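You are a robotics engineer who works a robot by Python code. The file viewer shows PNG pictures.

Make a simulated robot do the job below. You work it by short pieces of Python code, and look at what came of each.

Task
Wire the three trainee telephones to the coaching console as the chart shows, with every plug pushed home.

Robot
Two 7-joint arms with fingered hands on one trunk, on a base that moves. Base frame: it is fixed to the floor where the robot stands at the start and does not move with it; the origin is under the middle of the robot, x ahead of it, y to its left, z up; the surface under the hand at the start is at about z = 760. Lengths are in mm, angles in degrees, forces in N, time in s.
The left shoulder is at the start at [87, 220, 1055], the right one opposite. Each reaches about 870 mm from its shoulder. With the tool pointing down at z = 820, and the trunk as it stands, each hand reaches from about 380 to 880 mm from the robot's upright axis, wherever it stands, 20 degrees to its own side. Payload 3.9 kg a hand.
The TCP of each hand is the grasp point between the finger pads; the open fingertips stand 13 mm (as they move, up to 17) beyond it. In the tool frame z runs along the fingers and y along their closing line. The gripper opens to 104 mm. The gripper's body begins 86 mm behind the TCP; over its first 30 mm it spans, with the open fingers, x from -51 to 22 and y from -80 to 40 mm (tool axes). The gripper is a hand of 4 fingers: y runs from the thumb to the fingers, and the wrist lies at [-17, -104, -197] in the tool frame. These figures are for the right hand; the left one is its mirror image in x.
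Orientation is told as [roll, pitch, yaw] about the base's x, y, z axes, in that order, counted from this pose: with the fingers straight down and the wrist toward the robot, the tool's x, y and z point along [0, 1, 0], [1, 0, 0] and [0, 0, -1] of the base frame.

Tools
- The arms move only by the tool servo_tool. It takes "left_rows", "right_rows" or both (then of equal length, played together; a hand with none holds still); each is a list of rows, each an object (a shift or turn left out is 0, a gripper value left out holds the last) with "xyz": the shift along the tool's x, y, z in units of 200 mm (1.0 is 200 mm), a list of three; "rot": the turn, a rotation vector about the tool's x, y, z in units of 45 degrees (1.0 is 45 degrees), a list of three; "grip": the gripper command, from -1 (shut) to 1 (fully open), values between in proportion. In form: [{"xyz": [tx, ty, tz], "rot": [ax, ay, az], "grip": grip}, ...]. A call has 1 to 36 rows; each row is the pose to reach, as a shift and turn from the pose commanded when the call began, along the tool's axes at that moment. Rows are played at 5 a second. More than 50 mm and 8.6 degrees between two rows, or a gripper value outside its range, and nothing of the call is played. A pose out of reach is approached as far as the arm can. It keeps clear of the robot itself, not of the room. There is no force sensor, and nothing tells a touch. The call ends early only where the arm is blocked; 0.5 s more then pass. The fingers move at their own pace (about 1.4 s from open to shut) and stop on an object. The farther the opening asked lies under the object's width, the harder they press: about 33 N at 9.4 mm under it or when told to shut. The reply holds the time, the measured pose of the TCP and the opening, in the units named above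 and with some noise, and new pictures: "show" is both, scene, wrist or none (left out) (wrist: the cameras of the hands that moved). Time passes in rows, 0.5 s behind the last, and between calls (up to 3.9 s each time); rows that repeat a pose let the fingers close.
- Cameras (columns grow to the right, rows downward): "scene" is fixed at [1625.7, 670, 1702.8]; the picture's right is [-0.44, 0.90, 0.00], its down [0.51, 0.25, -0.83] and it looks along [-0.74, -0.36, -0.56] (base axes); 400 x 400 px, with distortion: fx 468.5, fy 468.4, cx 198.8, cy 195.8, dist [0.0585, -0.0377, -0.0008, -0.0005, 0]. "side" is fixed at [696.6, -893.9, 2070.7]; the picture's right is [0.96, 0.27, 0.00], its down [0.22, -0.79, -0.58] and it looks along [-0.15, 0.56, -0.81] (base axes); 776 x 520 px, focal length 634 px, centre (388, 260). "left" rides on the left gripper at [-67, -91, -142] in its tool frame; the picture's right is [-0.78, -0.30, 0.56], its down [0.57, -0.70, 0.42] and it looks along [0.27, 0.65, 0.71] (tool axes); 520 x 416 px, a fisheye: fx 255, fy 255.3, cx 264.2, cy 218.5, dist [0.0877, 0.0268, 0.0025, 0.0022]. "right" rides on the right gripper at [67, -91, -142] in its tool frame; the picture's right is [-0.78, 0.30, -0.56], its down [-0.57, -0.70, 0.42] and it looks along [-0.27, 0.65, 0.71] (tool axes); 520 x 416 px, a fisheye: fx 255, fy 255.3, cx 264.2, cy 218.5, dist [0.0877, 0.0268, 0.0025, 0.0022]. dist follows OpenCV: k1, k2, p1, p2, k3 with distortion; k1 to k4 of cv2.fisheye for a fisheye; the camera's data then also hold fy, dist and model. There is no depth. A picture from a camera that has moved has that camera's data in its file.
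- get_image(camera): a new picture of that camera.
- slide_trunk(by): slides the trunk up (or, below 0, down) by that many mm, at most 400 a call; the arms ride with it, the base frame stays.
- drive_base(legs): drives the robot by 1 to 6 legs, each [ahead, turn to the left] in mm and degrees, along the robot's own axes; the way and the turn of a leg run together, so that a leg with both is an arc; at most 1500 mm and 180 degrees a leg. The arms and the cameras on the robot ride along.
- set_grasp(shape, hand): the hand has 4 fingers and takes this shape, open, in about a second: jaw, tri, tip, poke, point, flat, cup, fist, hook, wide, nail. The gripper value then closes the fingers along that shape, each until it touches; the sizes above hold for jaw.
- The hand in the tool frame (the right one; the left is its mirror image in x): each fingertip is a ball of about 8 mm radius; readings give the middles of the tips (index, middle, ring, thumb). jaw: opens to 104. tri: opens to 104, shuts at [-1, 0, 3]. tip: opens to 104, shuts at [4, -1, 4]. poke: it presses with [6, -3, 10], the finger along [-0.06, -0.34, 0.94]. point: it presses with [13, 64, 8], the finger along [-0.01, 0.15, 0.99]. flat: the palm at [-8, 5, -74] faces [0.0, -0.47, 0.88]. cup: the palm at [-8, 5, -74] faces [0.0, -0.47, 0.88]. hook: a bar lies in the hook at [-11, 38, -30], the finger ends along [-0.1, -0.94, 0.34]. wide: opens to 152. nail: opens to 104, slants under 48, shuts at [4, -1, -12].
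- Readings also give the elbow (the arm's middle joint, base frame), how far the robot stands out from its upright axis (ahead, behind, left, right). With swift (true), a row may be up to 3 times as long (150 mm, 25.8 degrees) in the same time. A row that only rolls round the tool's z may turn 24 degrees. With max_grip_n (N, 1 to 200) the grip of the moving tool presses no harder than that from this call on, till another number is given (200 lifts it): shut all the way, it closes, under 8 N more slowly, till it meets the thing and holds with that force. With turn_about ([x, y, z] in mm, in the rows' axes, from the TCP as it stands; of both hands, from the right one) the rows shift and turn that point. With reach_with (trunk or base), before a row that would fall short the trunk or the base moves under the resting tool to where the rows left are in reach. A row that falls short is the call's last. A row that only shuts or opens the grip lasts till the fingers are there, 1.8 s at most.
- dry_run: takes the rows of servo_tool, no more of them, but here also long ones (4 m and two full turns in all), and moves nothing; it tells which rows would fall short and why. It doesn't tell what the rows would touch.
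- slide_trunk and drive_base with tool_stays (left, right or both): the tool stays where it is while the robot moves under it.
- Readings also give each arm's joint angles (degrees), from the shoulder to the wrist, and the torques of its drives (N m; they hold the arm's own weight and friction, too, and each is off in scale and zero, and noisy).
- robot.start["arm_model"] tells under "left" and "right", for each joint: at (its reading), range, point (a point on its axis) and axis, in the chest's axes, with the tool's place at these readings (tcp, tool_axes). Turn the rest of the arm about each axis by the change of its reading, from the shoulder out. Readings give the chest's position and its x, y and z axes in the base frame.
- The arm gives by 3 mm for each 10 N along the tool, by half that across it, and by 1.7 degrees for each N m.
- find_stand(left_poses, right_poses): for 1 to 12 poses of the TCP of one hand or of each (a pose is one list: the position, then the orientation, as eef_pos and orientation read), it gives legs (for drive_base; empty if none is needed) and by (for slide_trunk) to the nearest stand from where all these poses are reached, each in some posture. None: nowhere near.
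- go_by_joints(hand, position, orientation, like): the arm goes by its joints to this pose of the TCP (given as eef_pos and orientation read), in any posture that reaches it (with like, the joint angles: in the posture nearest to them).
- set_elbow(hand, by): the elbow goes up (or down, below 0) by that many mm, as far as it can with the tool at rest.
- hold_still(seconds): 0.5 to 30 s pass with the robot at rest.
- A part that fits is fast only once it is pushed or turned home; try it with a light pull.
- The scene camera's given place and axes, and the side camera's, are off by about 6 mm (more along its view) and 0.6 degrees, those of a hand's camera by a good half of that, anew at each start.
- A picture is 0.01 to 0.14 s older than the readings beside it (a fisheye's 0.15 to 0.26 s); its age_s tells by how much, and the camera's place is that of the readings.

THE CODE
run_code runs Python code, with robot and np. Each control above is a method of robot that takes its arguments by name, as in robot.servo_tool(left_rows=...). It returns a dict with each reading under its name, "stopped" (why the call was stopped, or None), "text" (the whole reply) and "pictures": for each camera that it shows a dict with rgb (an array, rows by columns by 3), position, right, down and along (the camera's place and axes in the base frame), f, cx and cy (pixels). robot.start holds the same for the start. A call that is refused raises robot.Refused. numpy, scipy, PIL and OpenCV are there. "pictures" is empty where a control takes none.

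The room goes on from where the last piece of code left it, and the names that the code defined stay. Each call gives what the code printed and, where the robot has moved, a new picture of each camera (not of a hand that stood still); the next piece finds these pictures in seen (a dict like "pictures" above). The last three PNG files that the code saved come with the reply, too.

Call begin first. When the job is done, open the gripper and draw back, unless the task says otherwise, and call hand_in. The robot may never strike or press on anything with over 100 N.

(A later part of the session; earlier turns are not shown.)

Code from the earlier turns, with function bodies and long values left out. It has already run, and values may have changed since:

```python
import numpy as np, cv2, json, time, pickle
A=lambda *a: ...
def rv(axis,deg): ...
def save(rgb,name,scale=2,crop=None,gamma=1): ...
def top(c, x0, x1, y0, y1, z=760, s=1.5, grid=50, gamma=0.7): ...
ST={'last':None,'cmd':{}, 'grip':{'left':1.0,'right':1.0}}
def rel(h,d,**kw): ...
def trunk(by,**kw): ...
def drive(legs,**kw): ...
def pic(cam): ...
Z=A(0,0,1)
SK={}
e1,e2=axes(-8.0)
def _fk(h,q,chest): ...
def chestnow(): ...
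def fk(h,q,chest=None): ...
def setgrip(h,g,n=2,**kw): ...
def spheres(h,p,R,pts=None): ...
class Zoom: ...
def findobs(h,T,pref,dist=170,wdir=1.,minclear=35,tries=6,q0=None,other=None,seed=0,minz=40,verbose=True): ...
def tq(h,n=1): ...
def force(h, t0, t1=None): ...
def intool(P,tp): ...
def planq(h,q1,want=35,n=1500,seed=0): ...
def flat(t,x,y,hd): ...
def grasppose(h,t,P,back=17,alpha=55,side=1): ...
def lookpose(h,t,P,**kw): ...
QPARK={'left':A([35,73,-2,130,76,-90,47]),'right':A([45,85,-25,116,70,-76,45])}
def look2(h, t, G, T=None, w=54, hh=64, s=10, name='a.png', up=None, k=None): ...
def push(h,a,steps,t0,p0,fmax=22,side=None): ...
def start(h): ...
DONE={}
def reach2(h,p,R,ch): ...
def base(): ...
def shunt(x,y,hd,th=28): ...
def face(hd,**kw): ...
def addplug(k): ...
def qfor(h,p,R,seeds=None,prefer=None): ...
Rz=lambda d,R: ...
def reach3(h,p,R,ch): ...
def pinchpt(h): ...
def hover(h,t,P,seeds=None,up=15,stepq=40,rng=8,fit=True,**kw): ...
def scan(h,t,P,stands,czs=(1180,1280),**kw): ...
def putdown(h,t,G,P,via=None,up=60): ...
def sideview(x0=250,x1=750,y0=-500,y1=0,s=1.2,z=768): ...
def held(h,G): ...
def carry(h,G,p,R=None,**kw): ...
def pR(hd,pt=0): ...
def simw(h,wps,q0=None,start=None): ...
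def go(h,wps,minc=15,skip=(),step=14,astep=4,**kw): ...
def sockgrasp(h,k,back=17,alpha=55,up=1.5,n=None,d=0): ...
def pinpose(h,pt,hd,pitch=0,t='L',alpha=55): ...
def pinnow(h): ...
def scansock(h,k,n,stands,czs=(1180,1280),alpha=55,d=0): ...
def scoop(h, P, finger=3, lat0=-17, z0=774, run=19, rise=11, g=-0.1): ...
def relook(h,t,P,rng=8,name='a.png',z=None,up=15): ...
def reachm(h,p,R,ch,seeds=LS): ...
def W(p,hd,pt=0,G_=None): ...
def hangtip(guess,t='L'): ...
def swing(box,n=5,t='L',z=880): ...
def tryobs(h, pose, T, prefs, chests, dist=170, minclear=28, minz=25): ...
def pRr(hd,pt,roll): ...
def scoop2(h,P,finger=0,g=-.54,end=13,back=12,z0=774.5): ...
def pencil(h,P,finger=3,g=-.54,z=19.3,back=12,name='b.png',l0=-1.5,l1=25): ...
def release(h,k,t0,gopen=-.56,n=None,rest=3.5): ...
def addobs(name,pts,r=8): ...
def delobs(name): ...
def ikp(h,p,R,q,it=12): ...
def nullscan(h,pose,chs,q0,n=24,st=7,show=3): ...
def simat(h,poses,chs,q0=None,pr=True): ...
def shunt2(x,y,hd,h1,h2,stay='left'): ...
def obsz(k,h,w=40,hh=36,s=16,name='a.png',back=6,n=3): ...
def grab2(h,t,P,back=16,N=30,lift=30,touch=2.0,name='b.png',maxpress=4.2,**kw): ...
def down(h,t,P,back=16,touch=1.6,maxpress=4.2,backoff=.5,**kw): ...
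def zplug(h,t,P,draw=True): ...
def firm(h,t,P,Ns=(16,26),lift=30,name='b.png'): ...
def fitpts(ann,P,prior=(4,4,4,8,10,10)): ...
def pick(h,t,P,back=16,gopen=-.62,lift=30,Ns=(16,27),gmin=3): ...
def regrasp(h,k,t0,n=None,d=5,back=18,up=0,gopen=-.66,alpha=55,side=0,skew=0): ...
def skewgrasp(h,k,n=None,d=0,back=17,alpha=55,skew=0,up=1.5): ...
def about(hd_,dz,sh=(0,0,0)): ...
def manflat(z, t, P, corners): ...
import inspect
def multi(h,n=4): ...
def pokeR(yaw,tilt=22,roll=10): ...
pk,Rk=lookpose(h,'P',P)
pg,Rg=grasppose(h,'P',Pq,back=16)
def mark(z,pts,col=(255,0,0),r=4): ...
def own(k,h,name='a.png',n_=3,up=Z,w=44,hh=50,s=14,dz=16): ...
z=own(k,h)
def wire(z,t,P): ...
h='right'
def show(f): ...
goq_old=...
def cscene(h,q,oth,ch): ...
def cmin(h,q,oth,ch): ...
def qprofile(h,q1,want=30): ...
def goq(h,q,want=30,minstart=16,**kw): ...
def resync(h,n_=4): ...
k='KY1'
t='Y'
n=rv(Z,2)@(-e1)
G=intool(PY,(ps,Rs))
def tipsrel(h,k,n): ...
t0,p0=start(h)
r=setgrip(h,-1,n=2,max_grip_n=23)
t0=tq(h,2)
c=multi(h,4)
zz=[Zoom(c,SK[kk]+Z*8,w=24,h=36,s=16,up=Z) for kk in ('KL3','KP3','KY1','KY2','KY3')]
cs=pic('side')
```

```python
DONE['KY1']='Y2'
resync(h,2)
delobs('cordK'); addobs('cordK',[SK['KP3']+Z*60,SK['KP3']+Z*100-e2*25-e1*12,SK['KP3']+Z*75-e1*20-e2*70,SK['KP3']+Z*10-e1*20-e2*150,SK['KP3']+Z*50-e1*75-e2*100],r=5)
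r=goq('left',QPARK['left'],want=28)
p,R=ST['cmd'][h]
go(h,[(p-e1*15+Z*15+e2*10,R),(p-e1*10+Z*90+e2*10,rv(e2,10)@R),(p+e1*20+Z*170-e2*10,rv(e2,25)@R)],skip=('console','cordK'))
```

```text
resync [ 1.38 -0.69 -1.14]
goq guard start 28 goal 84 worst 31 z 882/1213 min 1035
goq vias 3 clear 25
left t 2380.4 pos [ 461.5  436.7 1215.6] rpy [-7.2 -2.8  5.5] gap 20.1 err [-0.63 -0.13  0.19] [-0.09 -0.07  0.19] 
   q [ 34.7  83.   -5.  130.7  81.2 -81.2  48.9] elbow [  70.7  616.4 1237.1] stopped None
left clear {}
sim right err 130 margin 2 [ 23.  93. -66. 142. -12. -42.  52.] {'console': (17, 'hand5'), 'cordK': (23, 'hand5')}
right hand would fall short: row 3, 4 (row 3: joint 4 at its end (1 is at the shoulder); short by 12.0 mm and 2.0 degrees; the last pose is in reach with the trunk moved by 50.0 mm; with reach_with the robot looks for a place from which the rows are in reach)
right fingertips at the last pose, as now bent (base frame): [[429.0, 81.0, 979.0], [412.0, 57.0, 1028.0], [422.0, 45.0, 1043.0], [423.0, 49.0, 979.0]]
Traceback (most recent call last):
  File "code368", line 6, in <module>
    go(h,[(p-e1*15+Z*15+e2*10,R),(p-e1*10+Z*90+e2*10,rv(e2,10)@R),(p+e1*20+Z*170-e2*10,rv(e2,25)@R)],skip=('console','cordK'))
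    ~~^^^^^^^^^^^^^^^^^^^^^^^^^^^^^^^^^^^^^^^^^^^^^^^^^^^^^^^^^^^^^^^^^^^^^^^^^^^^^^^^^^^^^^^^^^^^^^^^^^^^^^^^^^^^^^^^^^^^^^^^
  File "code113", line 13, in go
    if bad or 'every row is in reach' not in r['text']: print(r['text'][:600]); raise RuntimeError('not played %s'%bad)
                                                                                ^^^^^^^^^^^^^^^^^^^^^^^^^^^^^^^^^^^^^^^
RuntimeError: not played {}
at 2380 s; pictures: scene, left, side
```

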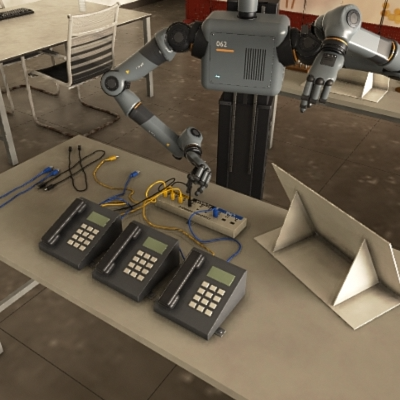

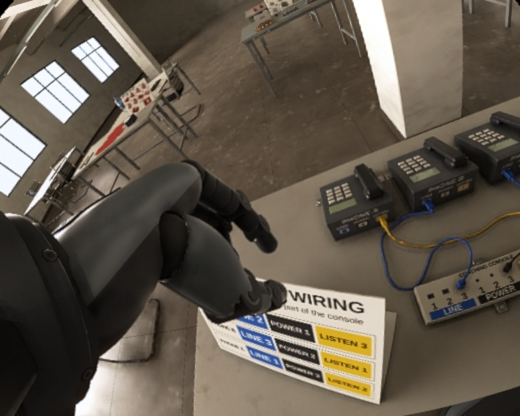

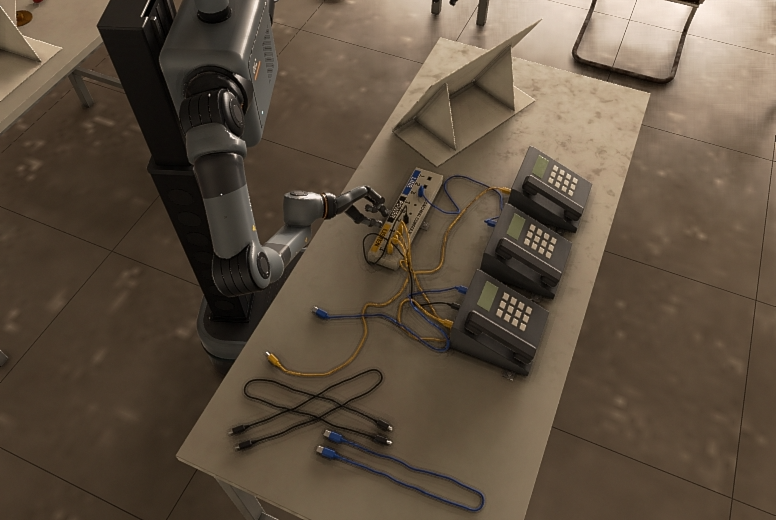

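```python
print(ST['last']['trunk travel left (down, up)'],ST['last']['chest position'])
go(h,[(p-e1*15+Z*15+e2*10,R)],skip=('console','cordK'))
trunk(min(130,ST['last']['trunk travel left (down, up)'][1]-5))
print(ST['cmd'][h][0],ST['last']['right_eef_pos'],ST['last']['chest position'])
r=goq('right',QPARK['right'],want=45)
cs=pic('side'); save(cs['rgb'],'b.png',scale=4,crop=(160,280,560,520),gamma=.7)
P=flat('L',450,-475,175)
o=scan('right','L',P,[(-40,y,hd) for y in (-450,-350,-250,-150) for hd in (-30,-8,15)])
print(o)
```

```text
[-685.0, 255.0] [8.7, 93.1, 1235.6]
sim right err 0 margin 27 [ 15.  58. -88. 117. -70. -58.  63.] {'console': (17, 'hand5'), 'cordK': (32, 'hand6')}
right t 2381.2 pos [396.9  86.6 828.7] rpy [-53.5 -16.4  75.5] gap 16.9 err [-0.14 -2.19  1.1 ] [-0.12 -0.07 -0.23] 
   q [ 16.4  59.1 -89.  117.2 -69.1 -58.6  62.9] elbow [ 246.1 -319.5 1073.3] stopped None
trunk [8.1, 94.3, 1360.7] None
[396.9  88.8 957.3] [396.9, 88.8, 957.3] [8.1, 94.3, 1360.7]
goq guard start 67 goal 327 worst 146 z 958/1314 min 1060
goq vias 1 clear 45
right t 2392.2 pos [ 660.5  -94.8 1317.2] rpy [-0.2 -3.9  9.7] gap 16.9 err [-0.15  0.33 -0.  ] [ 0.09 -0.05 -0.14] 
   q [ 43.5  83.6 -22.8 116.2  69.  -77.3  44.7] elbow [ 301.8 -344.5 1377.2] stopped None
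right clear {}
right {'table': (14, 'hand11')}
  [-40, -450, -30] 1180 [(-1, None), (-1, None)]
  [-40, -450, -30] 1280 [(-1, None), (-1, None)]
  [-40, -450, -8] 1180 [(44, [64, 22, -72, 58, 116, -67, -32]), (36, [67, 20, -96, 38, -35, 66, 123])]
  [-40, -450, -8] 1280 [(-1, None), (-1, None)]
  [-40, -450, 15] 1180 [(49, [42, 59, -60, 90, 114, -57, -23]), (45, [54, 60, -89, 73, -36, 52, 126])]
  [-40, -450, 15] 1280 [(49, [30, 39, -44, 71, 97, -65, -33]), (50, [48, 46, -92, 53, -29, 52, 114])]
  [-40, -350, -30] 1180 [(-1, None), (-1, None)]
  [-40, -350, -30] 1280 [(-1, None), (-1, None)]
  [-40, -350, -8] 1180 [(42, [61, 33, -70, 61, 119, -72, -39]), (39, [64, 31, -93, 41, -37, 72, 117])]
  [-40, -350, -8] 1280 [(-1, None), (-1, None)]
  [-40, -350, 15] 1180 [(44, [34, 68, -53, 89, 120, -64, -34]), (54, [46, 69, -84, 72, -35, 59, 117])]
  [-40, -350, 15] 1280 [(44, [24, 47, -38, 70, 102, -71, -42]), (50, [42, 54, -88, 52, -29, 59, 106])]
  [-40, -250, -30] 1180 [(-1, None), (-1, None)]
  [-40, -250, -30] 1280 [(-1, None), (-1, None)]
  [-40, -250, -8] 1180 [(34, [59, 38, -68, 54, 120, -80, -50]), (32, [65, 39, -79, 53, 131, -77, -53])]
  [-40, -250, -8] 1280 [(-1, None), (-1, None)]
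  [-40, -250, 15] 1180 [(35, [18, 65, -29, 82, 112, -79, -42]), (46, [40, 75, -80, 66, -33, 68, 107])]
  [-40, -250, 15] 1280 [(37, [22, 52, -35, 62, 107, -78, -54]), (41, [38, 58, -87, 43, -27, 69, 96])]
  [-40, -150, -30] 1180 [(-1, None), (-1, None)]
  [-40, -150, -30] 1280 [(-1, None), (-1, None)]
  [-40, -150, -8] 1180 [(22, [61, 33, -62, 29, 116, -93, -65]), (22, [62, 33, -67, 28, 121, -92, -66])]
  [-40, -150, -8] 1280 [(-1, None), (-1, None)]
  [-40, -150, 15] 1180 [(38, [52, 77, -109, 54, -12, 75, 89]), (35, [37, 75, -81, 51, -29, 79, 96])]
  [-40, -150, 15] 1280 [(27, [28, 51, -33, 39, 107, -88, -70]), (30, [31, 53, -44, 38, 117, -85, -72])]
None
at 2392 s; pictures: scene, right, left, side, b.png
```

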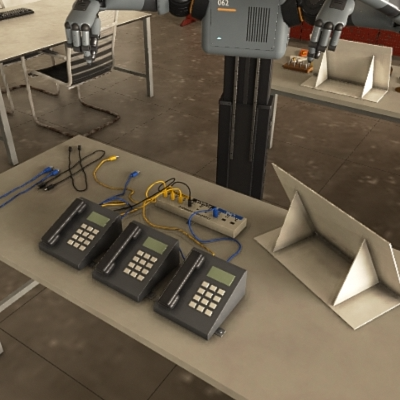

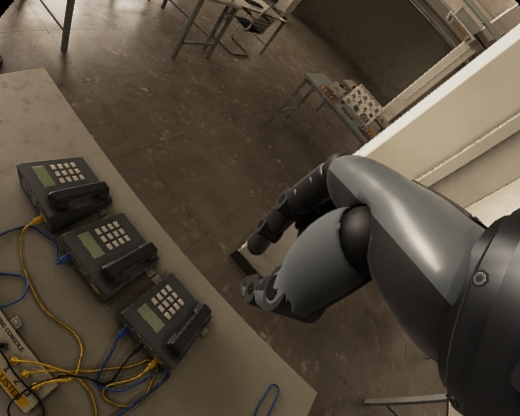

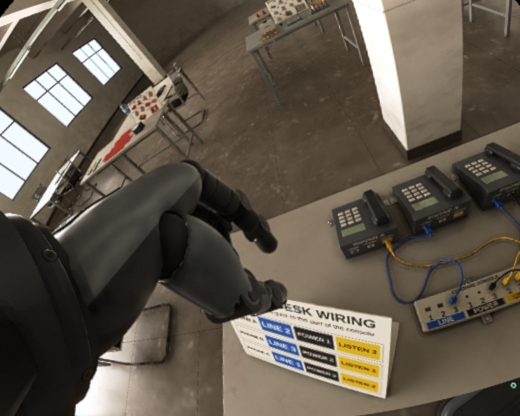

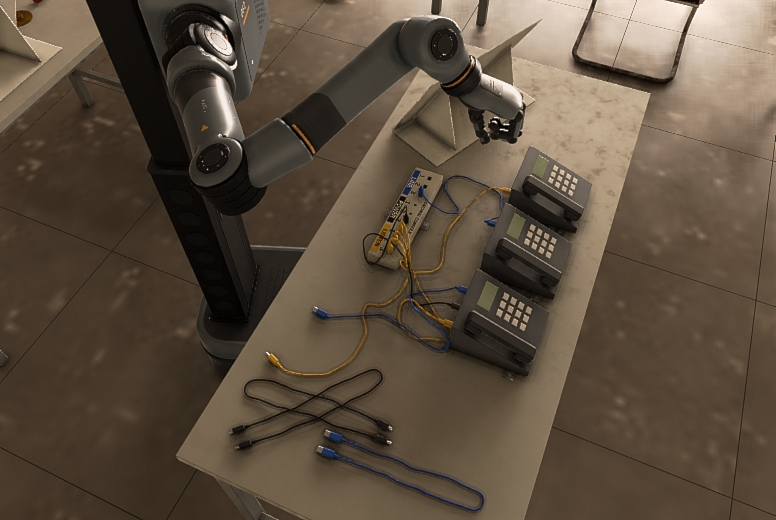

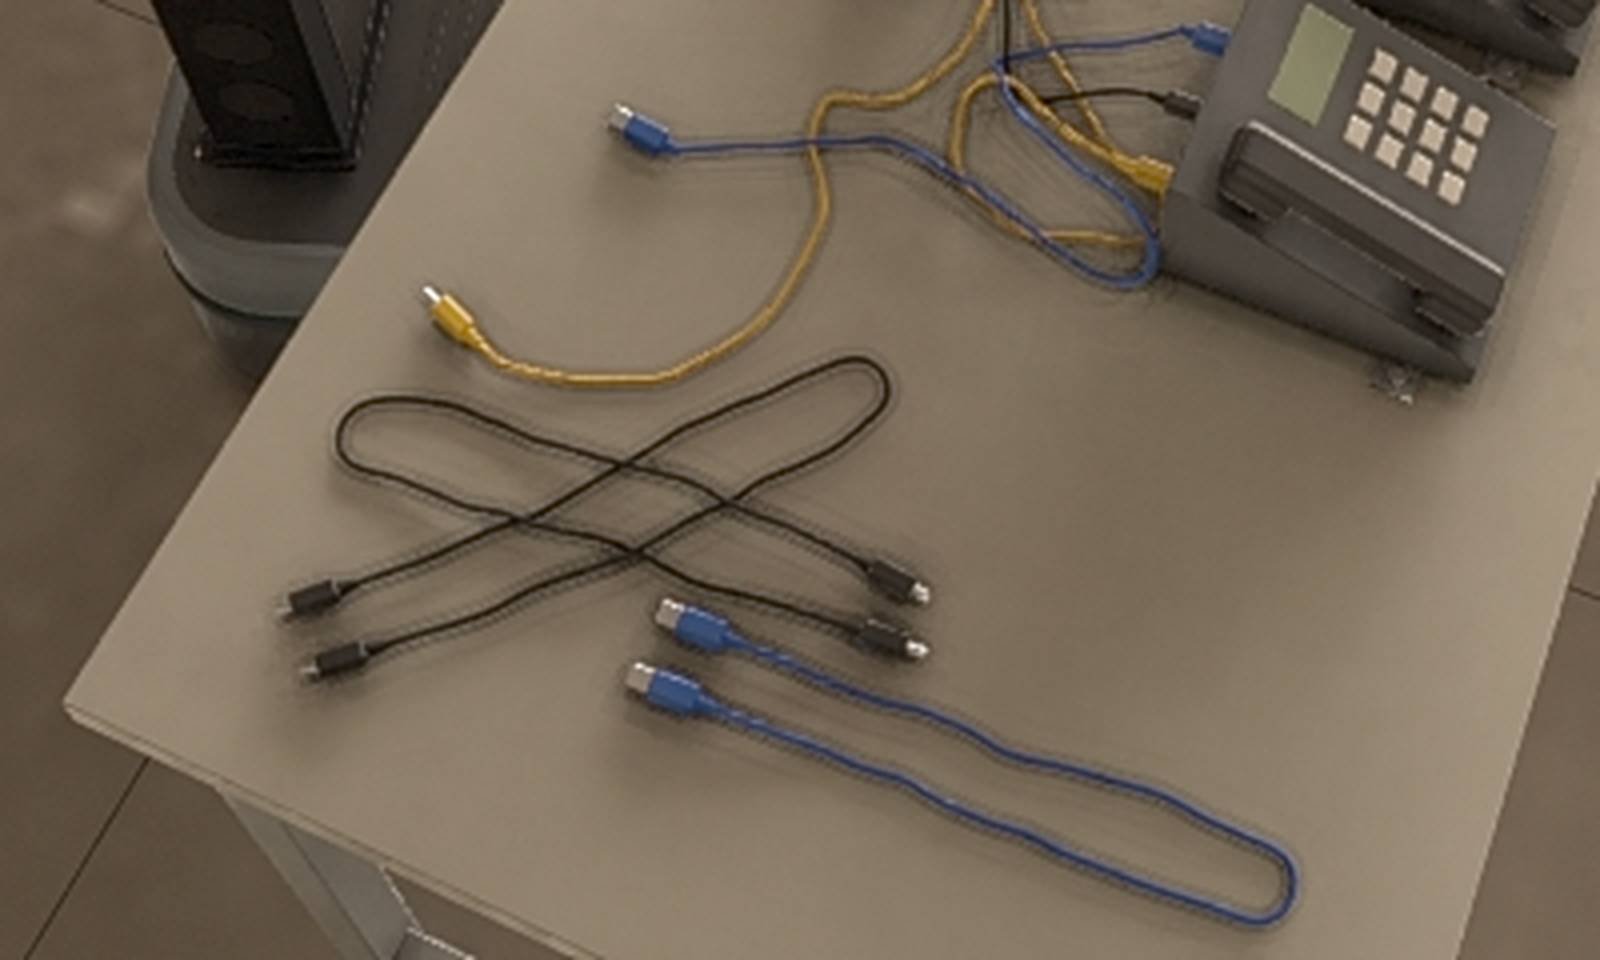

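```python
scan('right','P',flat('P',260,-510,-140),[(-60,-450,40),(-60,-300,40),(-60,-300,60),(-60,-450,60),(-60,-150,60)],czs=(1230,))
scan('right','P',flat('P',570,-425,-5),[(-40,-300,-20),(-40,-150,-20),(-40,-300,0),(0,-100,-30)],czs=(1230,))
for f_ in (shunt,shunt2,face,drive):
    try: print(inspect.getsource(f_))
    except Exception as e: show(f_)
print(ST['last']['stands out'])
```

```text
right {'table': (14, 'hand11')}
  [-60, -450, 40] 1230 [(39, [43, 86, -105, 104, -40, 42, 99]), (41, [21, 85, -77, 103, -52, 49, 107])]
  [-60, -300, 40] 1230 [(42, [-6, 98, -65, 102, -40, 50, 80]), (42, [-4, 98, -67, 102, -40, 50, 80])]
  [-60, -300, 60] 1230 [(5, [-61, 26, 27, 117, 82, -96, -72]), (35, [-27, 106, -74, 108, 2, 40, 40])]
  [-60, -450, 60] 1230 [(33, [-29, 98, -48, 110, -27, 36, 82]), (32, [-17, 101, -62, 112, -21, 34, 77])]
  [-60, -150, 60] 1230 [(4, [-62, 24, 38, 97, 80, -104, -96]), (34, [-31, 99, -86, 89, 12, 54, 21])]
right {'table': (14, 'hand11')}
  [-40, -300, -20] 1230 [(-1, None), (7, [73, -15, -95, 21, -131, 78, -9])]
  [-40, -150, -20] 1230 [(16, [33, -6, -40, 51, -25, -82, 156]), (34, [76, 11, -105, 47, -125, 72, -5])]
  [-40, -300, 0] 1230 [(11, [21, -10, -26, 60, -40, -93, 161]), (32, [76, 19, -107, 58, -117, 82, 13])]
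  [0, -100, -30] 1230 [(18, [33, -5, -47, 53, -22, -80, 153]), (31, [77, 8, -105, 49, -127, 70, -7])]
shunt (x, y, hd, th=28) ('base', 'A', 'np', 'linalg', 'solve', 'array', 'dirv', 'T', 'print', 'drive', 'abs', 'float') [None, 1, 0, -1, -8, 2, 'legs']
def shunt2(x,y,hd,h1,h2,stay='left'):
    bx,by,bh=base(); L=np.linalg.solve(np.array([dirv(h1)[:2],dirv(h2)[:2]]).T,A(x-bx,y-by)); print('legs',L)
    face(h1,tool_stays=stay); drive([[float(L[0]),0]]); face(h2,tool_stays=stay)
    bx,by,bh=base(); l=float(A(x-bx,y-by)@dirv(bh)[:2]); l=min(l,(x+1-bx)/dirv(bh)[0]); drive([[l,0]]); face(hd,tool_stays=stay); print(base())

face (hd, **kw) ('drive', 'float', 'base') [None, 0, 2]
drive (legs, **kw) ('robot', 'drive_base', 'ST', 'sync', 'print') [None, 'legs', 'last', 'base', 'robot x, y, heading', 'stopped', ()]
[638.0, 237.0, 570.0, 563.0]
at 2392 s; pictures: none, as the robot has not moved
```

```python
def goto(x,y,hd,**kw):
    bx,by,bh=base(); d=A([x-bx,y-by]); L=np.linalg.norm(d); a=np.degrees(np.arctan2(d[1],d[0]))
    w_=lambda v:(v+180)%360-180
    if abs(w_(a-bh))+abs(w_(hd-a))>abs(w_(a+180-bh))+abs(w_(hd-a-180)): a=w_(a+180); L=-L
    if abs(L)>8:
        drive([[0,float(w_(a-bh))]],**kw); drive([[float(L),0]],**kw)
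    drive([[0,float(w_(hd-base()[2]))]],**kw); print(base())
goto(-30,-180,-25)
trunk(-130)
T=A([420,-440,765])
q=findobs('right',T,(0,0,1),dist=170,minclear=40,minz=70,wdir=1)
r=goq('right',q,want=40)
c=multi('right',4)
save(top(c,220,620,-580,-280,z=766,s=4.5,grid=50),'a.png',1)
```

```text
base [10.3, 94.9, 81.2] None
base [-33.5, -182.1, 81.6] None
base [-34.3, -183.4, -25.1] None
[ -34.3 -183.4  -25.1]
trunk [-34.8, -185.0, 1236.6] None
obs right cost 0.4 q [ 41.  35. -59.  91.  28. -48.  31.] cam [ 411. -432.  975.] d 211 dir [-0.04  0.04  1.  ] pix [ 73. 345.] {}
goq guard start 327 goal 72 worst 999 z 1189/848 min 9999
goq vias 0 clear 40
right t 2408.1 pos [ 522.9 -493.6  848.1] rpy [-6.2 -4.5  9.5] gap 16.9 err [-0.2   0.12  0.11] [-0.02 -0.14 -0.02] 
   q [ 41.1  35.8 -59.7  90.7  27.9 -48.2  30.9] elbow [  72.7 -617.6 1066.5] stopped None
right clear {}
at 2409 s; pictures: scene, right, left, side, a.png
```

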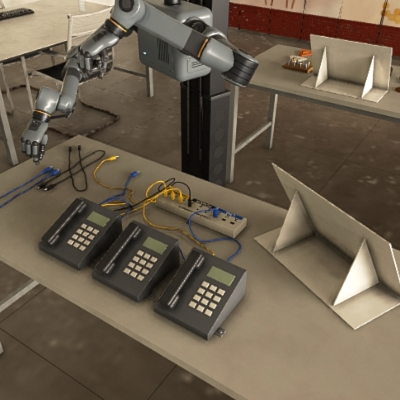

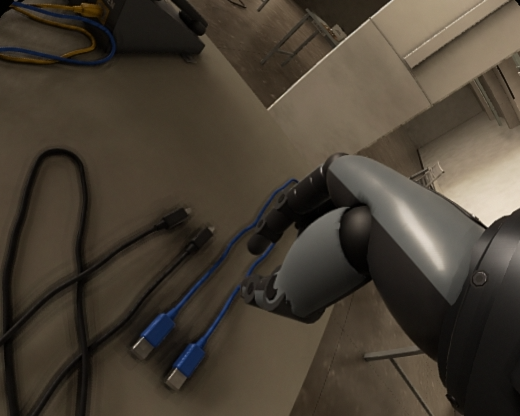

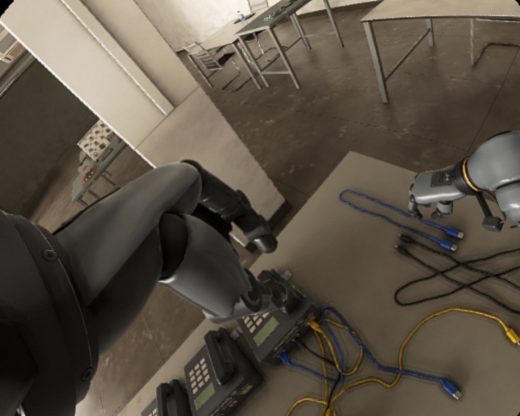

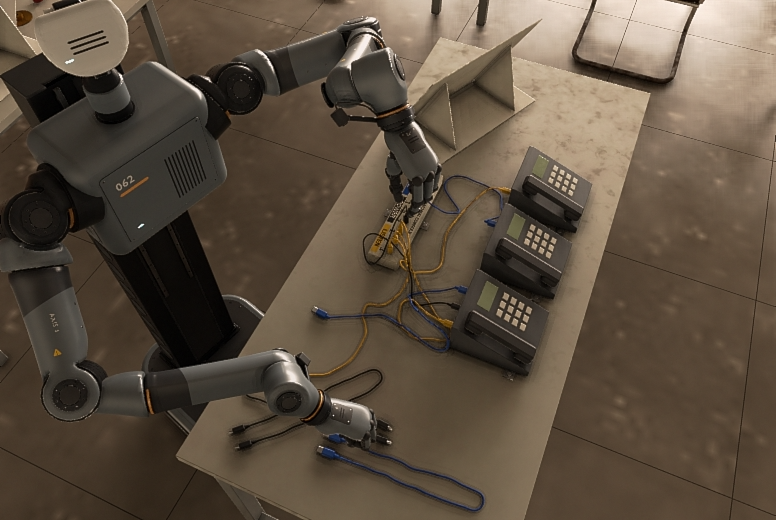

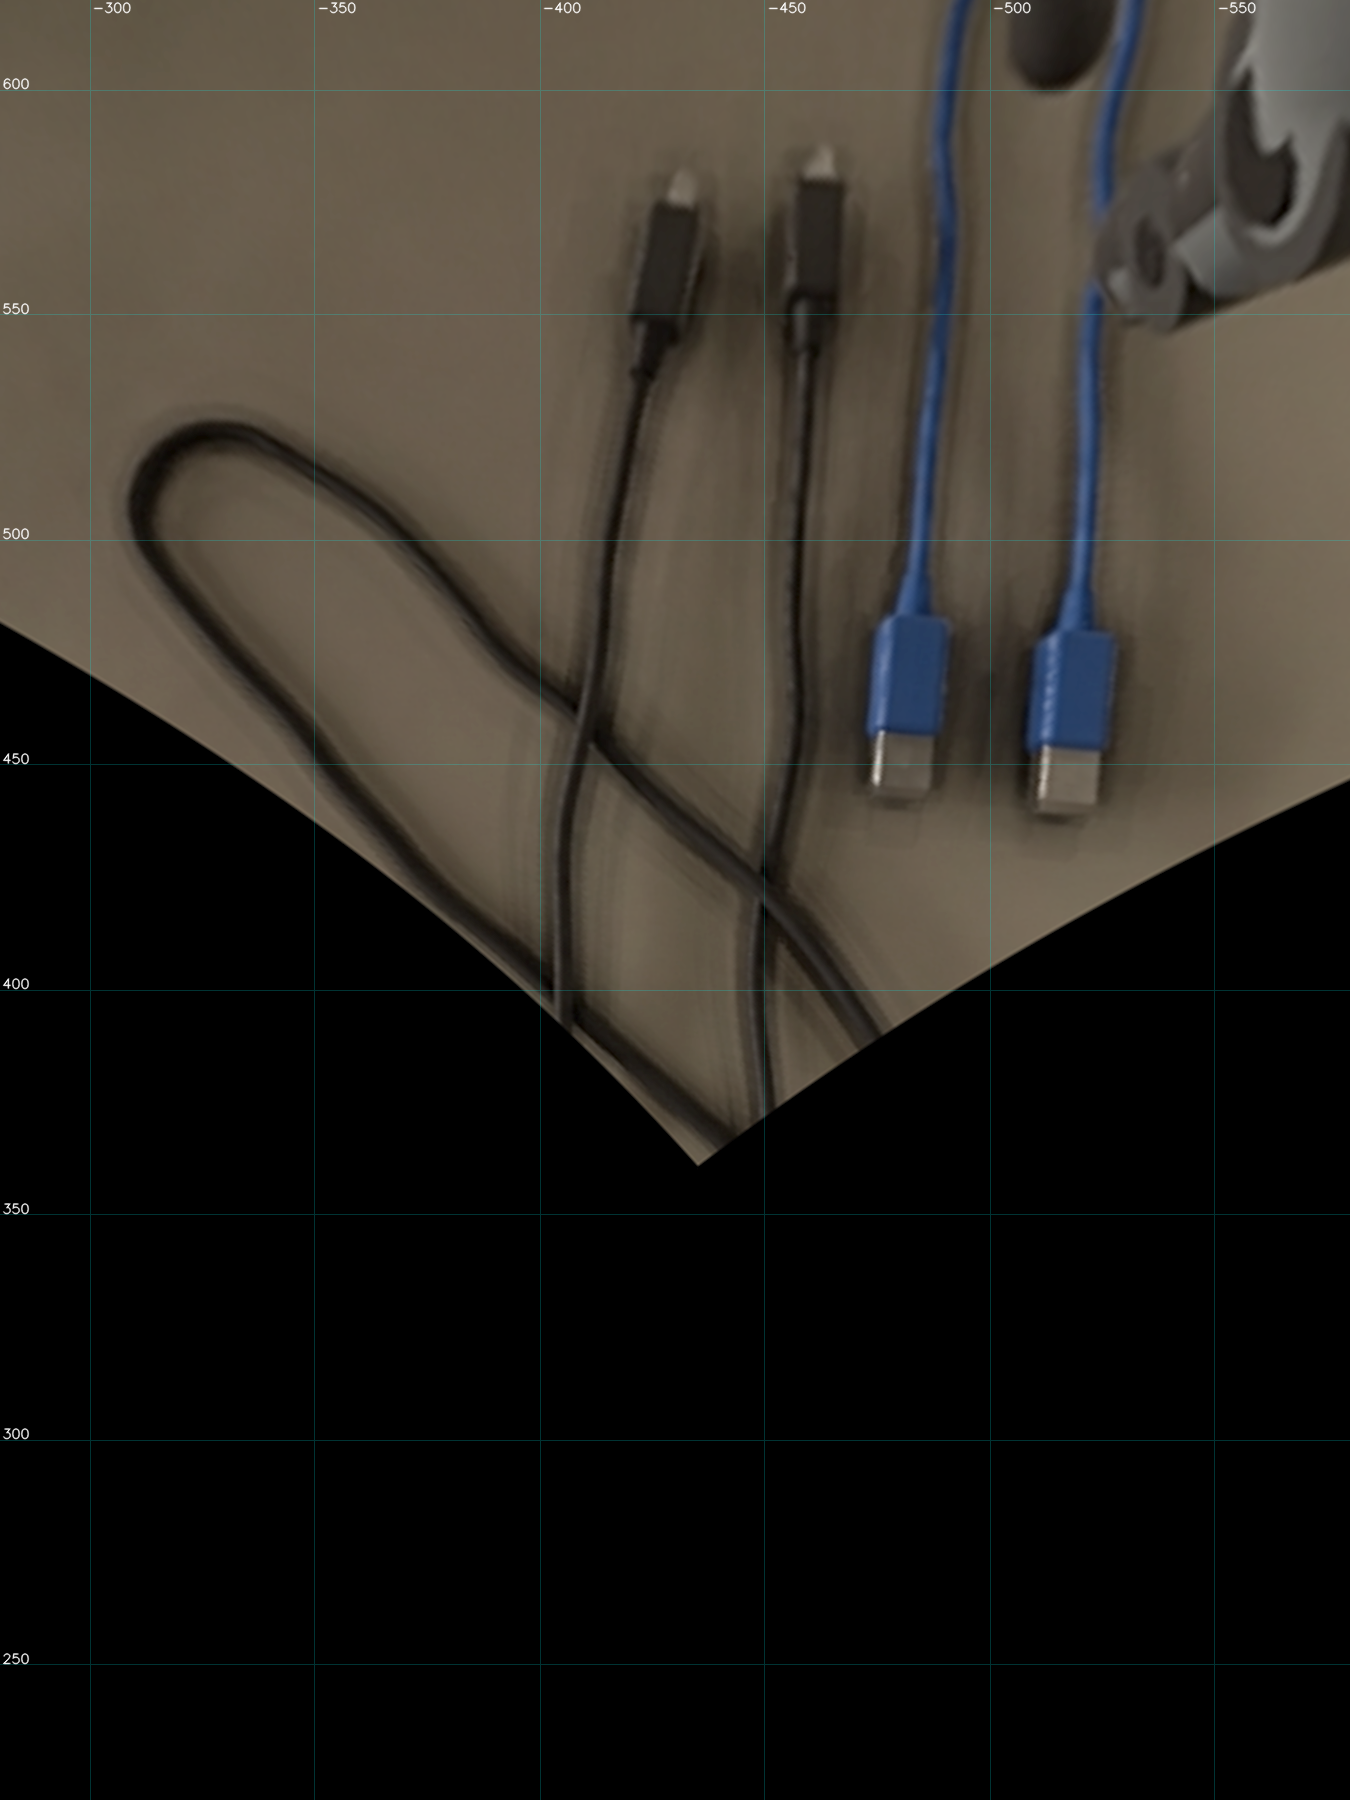

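```python
def goq(h,q,want=30,minstart=16,**kw):
    o_='left' if h=='right' else 'right'; ot=spheres(o_,*fk(o_,A(ST['last'][o_+'_joint angles']))[:3]); ch=chestnow()
    q0=A(ST['last'][h+'_joint angles']); s0=cscene(h,q0,ot,ch); s1=cscene(h,A(q),ot,ch)
    pl,_=planq(h,A(q),want,seed=0); pl=[q0]+list(pl); worst=999; zmin=9999
    for a_,b_ in zip(pl[:-1],pl[1:]):
        for f_ in np.linspace(0,1,max(3,int(np.abs(b_-a_).max()/2.5))):
            qq=a_+(b_-a_)*f_; worst=min(worst,cscene(h,qq,ot,ch)); zmin=min(zmin,_fk(h,qq,ch)[0][2])
    z0=_fk(h,q0,ch)[0][2]; z1=_fk(h,A(q),ch)[0][2]
    print('goq guard start %.0f goal %.0f worst %.0f z %.0f/%.0f min %.0f'%(s0,s1,worst,z0,z1,zmin))
    if s0<minstart or worst<min(want,s0,s1)-4 or zmin<min(z0,z1,930)-12: raise RuntimeError('goq not played')
    return goq_old(h,q,want=want,**kw)
h='right'; t='P'
P=flat('P',574,-429,-12)
pg,Rg=grasppose(h,t,P,back=16); qfor(h,pg,Rg,seeds=[[33,-6,-40,51,-25,-82,156]])
pk,Rk=lookpose(h,t,P)
q=qfor(h,pk+Z*30,Rk,seeds=[[33,-6,-40,51,-25,-82,156]])
r=goq(h,q,want=40)
setgrip(h,-.65,n=2,max_grip_n=200)
go(h,[(pk+Z*12,Rk)])
c=multi(h,3); z=Zoom(c,P[0]-P[1][:,0]*12,w=70,h=56,s=10); save(z.im,'a.png',1)
```

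```text
Traceback (most recent call last):
  File "code372", line 14, in <module>
    pg,Rg=grasppose(h,t,P,back=16); qfor(h,pg,Rg,seeds=[[33,-6,-40,51,-25,-82,156]])
                                    ~~~~^^^^^^^^^^^^^^^^^^^^^^^^^^^^^^^^^^^^^^^^^^^^
RuntimeError: no ik
at 2409 s; pictures: none, as the robot has not moved
```

```python
print(base(),ST['last']['chest position'])
scan('right','P',P,[(-34,-183,-25),(-34,-183,-40),(-34,-183,-55),(20,-210,-40),(20,-210,-25)],czs=(1160,1236))
scan('left','P',P,[(-34,-183,-25),(20,-300,-25),(20,-400,-10),(-30,-400,-10)],czs=(1160,1236))
```

```text
[ -34.3 -183.4  -25. ] [-34.3, -185.1, 1236.6]
right {'table': (14, 'hand11')}
  [-34, -183, -25] 1160 [(11, [42, -12, -46, 50, -17, -95, 160]), (25, [84, 3, -101, 44, -118, 82, -5])]
  [-34, -183, -25] 1236 [(2, [47, -16, -52, 29, -10, -82, 170]), (13, [72, -9, -97, 21, -129, 75, -11])]
  [-34, -183, -40] 1160 [(-1, None), (-1, None)]
  [-34, -183, -40] 1236 [(-1, None), (-1, None)]
  [-34, -183, -55] 1160 [(-1, None), (-1, None)]
  [-34, -183, -55] 1236 [(-1, None), (-1, None)]
  [20, -210, -40] 1160 [(2, [46, -21, -65, 47, -7, -96, 165]), (8, [85, -15, -97, 39, -124, 84, -7])]
  [20, -210, -40] 1236 [(-1, None), (-1, None)]
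  [20, -210, -25] 1160 [(9, [28, -13, -45, 64, -30, -101, 157]), (29, [87, 7, -105, 61, -115, 85, 7])]
  [20, -210, -25] 1236 [(7, [29, -15, -47, 50, -29, -90, 165]), (22, [76, 0, -104, 47, -124, 81, 4])]
left {'table': (14, 'hand11')}
  [-34, -183, -25] 1160 [(-1, None), (20, [80, -3, -97, 24, -114, 92, 1])]
  [-34, -183, -25] 1236 [(-1, None), (-1, None)]
  [20, -300, -25] 1160 [(6, [14, -17, -25, 75, -50, -107, 157]), (25, [88, 23, -111, 75, -103, 89, 26])]
  [20, -300, -25] 1236 [(5, [14, -16, -24, 63, -48, -97, 166]), (27, [76, 17, -108, 63, -112, 87, 24])]
  [20, -400, -10] 1160 [(10, [10, -13, -35, 81, -47, -103, 150]), (28, [89, 21, -110, 80, -110, 87, 22])]
  [20, -400, -10] 1236 [(11, [11, -11, -37, 69, -44, -95, 160]), (30, [78, 15, -110, 69, -118, 85, 21])]
  [-30, -400, -10] 1160 [(13, [20, -10, -33, 73, -39, -102, 152]), (29, [87, 21, -108, 71, -112, 85, 14])]
  [-30, -400, -10] 1236 [(11, [21, -10, -34, 60, -37, -92, 161]), (33, [76, 14, -107, 59, -120, 82, 12])]
at 2409 s; pictures: none, as the robot has not moved
```

```python
pg,Rg=grasppose(h,t,P,back=16); G=intool(P,(pg,Rg))
wp=[W((560,-425,830),-10),W((500,-390,930),10),W((405,-300,960),45),W((345,-180,900),75),W((330,-115,800),85),W((330,-110,770),85)]
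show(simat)
o=simat(h,[(pg,Rg)]+wp,(-34,-183,-25,1160),q0=[84,3,-101,44,-118,82,-5])
o=simat(h,[(pg,Rg)]+wp,(-34,-183,-25,1160),q0=[42,-12,-46,50,-17,-95,160])
```

```text
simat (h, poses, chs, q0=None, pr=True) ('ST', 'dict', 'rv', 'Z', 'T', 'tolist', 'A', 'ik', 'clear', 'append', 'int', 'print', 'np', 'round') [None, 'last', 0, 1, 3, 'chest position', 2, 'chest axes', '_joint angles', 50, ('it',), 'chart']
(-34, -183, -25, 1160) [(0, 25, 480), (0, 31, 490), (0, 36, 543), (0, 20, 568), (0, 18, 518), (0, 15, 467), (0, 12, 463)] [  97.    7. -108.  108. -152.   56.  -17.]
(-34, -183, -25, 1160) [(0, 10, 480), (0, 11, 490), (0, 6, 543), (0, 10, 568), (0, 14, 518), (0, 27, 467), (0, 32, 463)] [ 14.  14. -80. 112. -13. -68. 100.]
at 2409 s; pictures: none, as the robot has not moved
```

```python
rel(h,Z*110,quiet=True)
trunk(-76)
pk,Rk=lookpose(h,t,P)
q=qfor(h,pk+Z*40,Rk,seeds=[[84,3,-101,44,-118,82,-5]])
r=goq(h,q,want=50)
setgrip(h,-.65,n=2,max_grip_n=200)
go(h,[(pk+Z*12,Rk)])
c=multi(h,3); z=Zoom(c,P[0]-P[1][:,0]*12,w=70,h=56,s=10); save(z.im,'a.png',1)
```

```text
trunk [-35.5, -184.4, 1157.1] None
qfor [  99.   13. -107.   67. -105.   85.    4.] margin 30
goq guard start 106 goal 74 worst 51 z 882/847 min 838
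goq vias 2 clear 50
right t 2421.2 pos [ 513.4 -416.3  844.2] rpy [  34.3    8.  -118.1] gap 16.9 err [ 0.36 -0.61 -1.2 ] [-0.02 -0.04  0.07] 
   q [  97.8   13.  -106.8   66.5 -105.7   85.2    3.7] elbow [ 237.2 -485.8 1196.4] stopped None
right clear {}
sim right err 0 margin 31 [  95.   11. -108.   63. -107.   84.    4.] {}
right t 2422.7 pos [ 512.7 -415.9  818.4] rpy [  34.3    8.1 -118.2] gap 17.9 err [-0.53 -0.45 -0.74] [ 0.08 -0.07 -0.03] 
   q [  95.    10.6 -108.1   63.6 -107.    83.6    4.4] elbow [ 238.3 -481.  1179.2] stopped None
at 2423 s; pictures: scene, right, left, side, a.png
```

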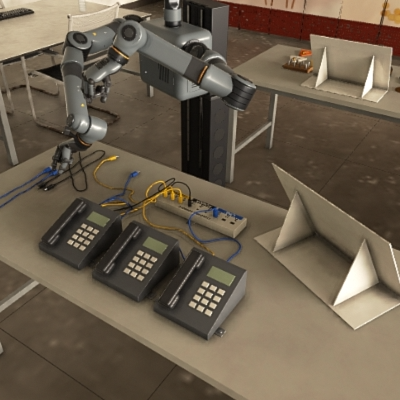

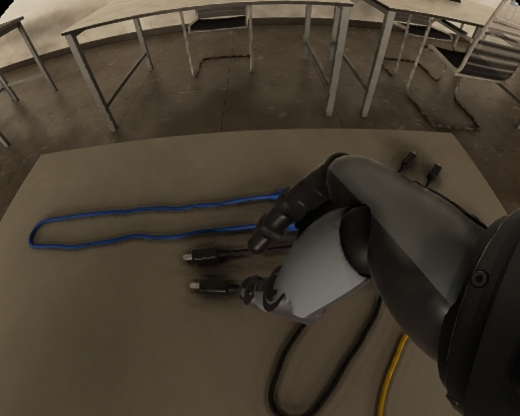

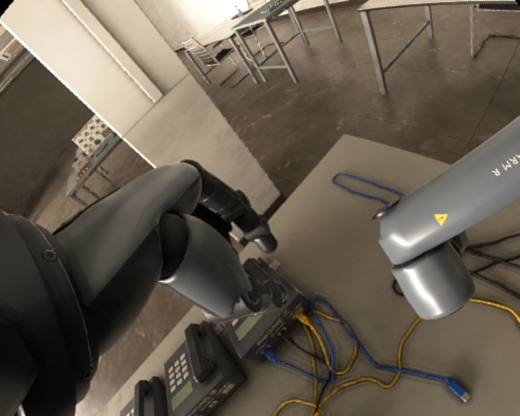

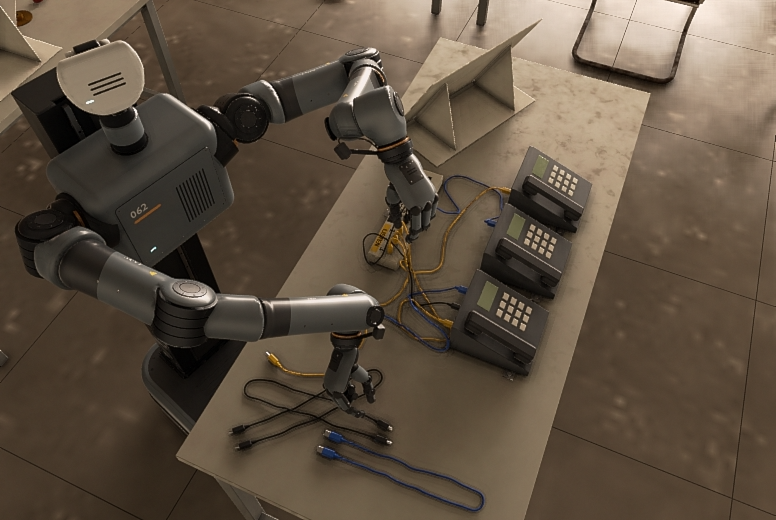

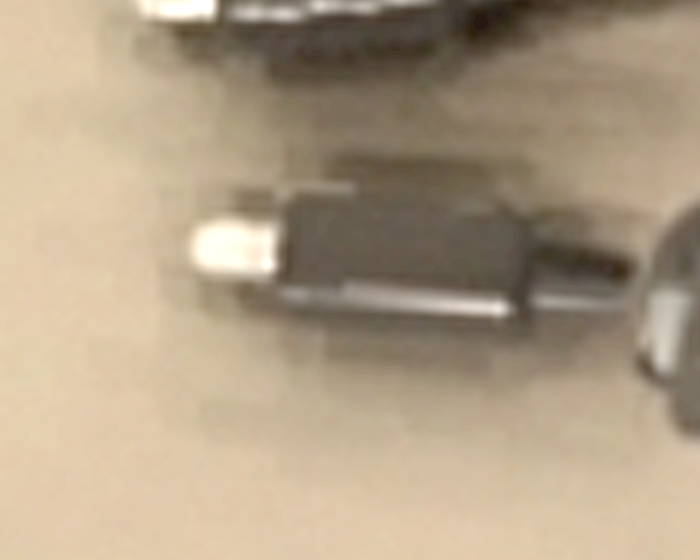

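```python
P=manflat(z,t,P,[(275,290),(515,310),(528,208),(285,188)])
G=pick(h,t,P,back=16,gopen=-.66,Ns=(16,24))
```

```text
manflat [ 568.33 -429.49  -12.02] [-0.8  0.   0.3  0.1  0.5 -0.2 -0.   0. ]
vfix d [ 33.28  -8.04 -25.54] [-0.08  0.09  0.03]
vfix d [  0.07   0.35 -16.78] [-0.04  0.14  0.12]
mean corr [-1.31  1.08  1.12]
pressed 1.1 F [ 0.54 -0.72  1.76]
soft gap 9.2 [0.15 0.12 0.67]
gaps [7.1, 8.9, 8.3, 8.3] [[7.2, 8.2, 3.5], [-1.0, -13.2, 1.6]]
at 2445 s; pictures: scene, right, side, a.png, b.png
```

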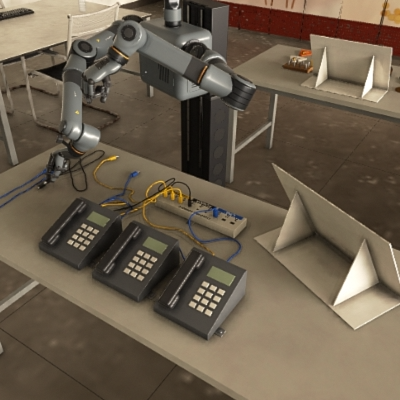

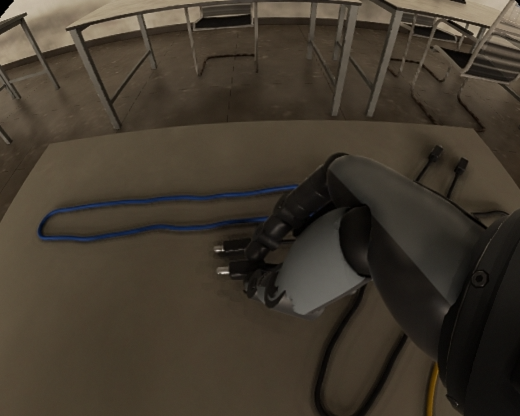

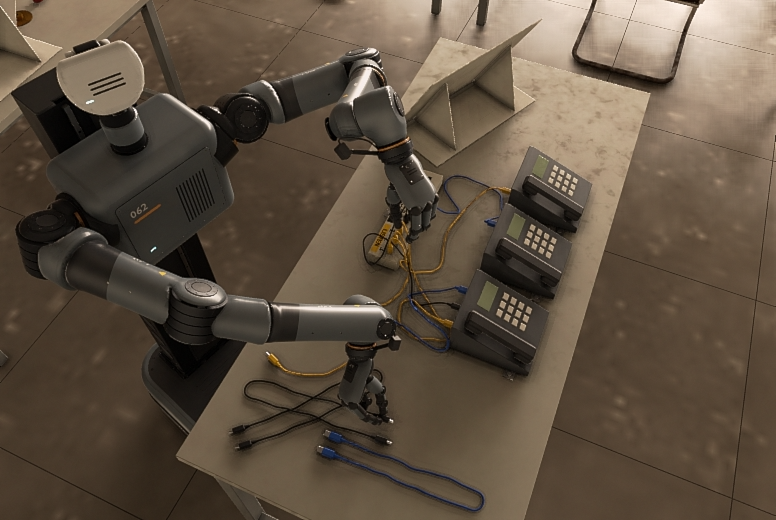

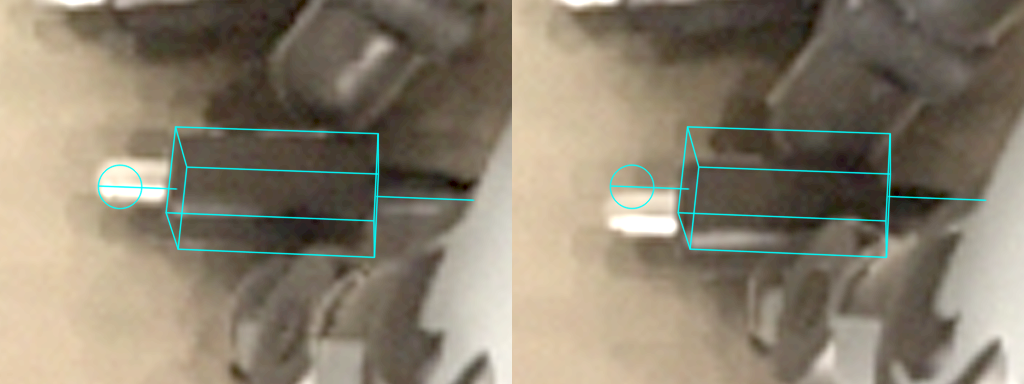

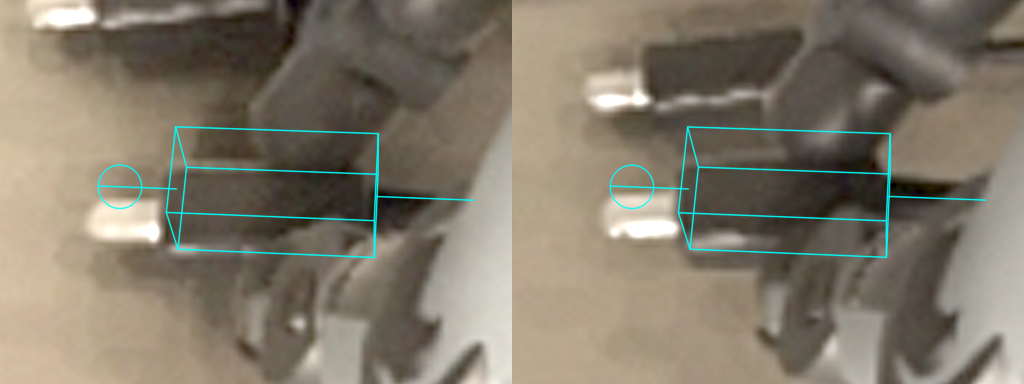

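```python
go(h,[W((550,-425,850),-10),W((495,-390,935),8),W((410,-310,955),38)],step=14,minc=25)
cs=pic('side'); save(cs['rgb'],'b.png',scale=4,crop=(160,250,560,520),gamma=.7)
cl=pic('left'); save(cl['rgb'],'a.png',scale=4,crop=(280,160,520,416),gamma=.7)
c2=pic('scene'); save(c2['rgb'],'c.png',scale=6,crop=(0,80,200,250),gamma=.7)
```

```text
sim right err 0 margin 23 [ 119.   38. -103.  121. -114.   71.   -8.] {}
right t 2449.2 pos [ 390.8 -321.7  957.5] rpy [ 34.1   7.9 -68. ] gap 8.0 err [-0.15 -0.05 -1.22] [ 0.21 -0.01 -0.02] 
   q [ 117.4   38.7 -101.9  121.2 -114.9   71.6   -8.6] elbow [ 168.  -558.4 1327.2] stopped None
at 2449 s; pictures: scene, right, side, b.png, a.png, c.png
```

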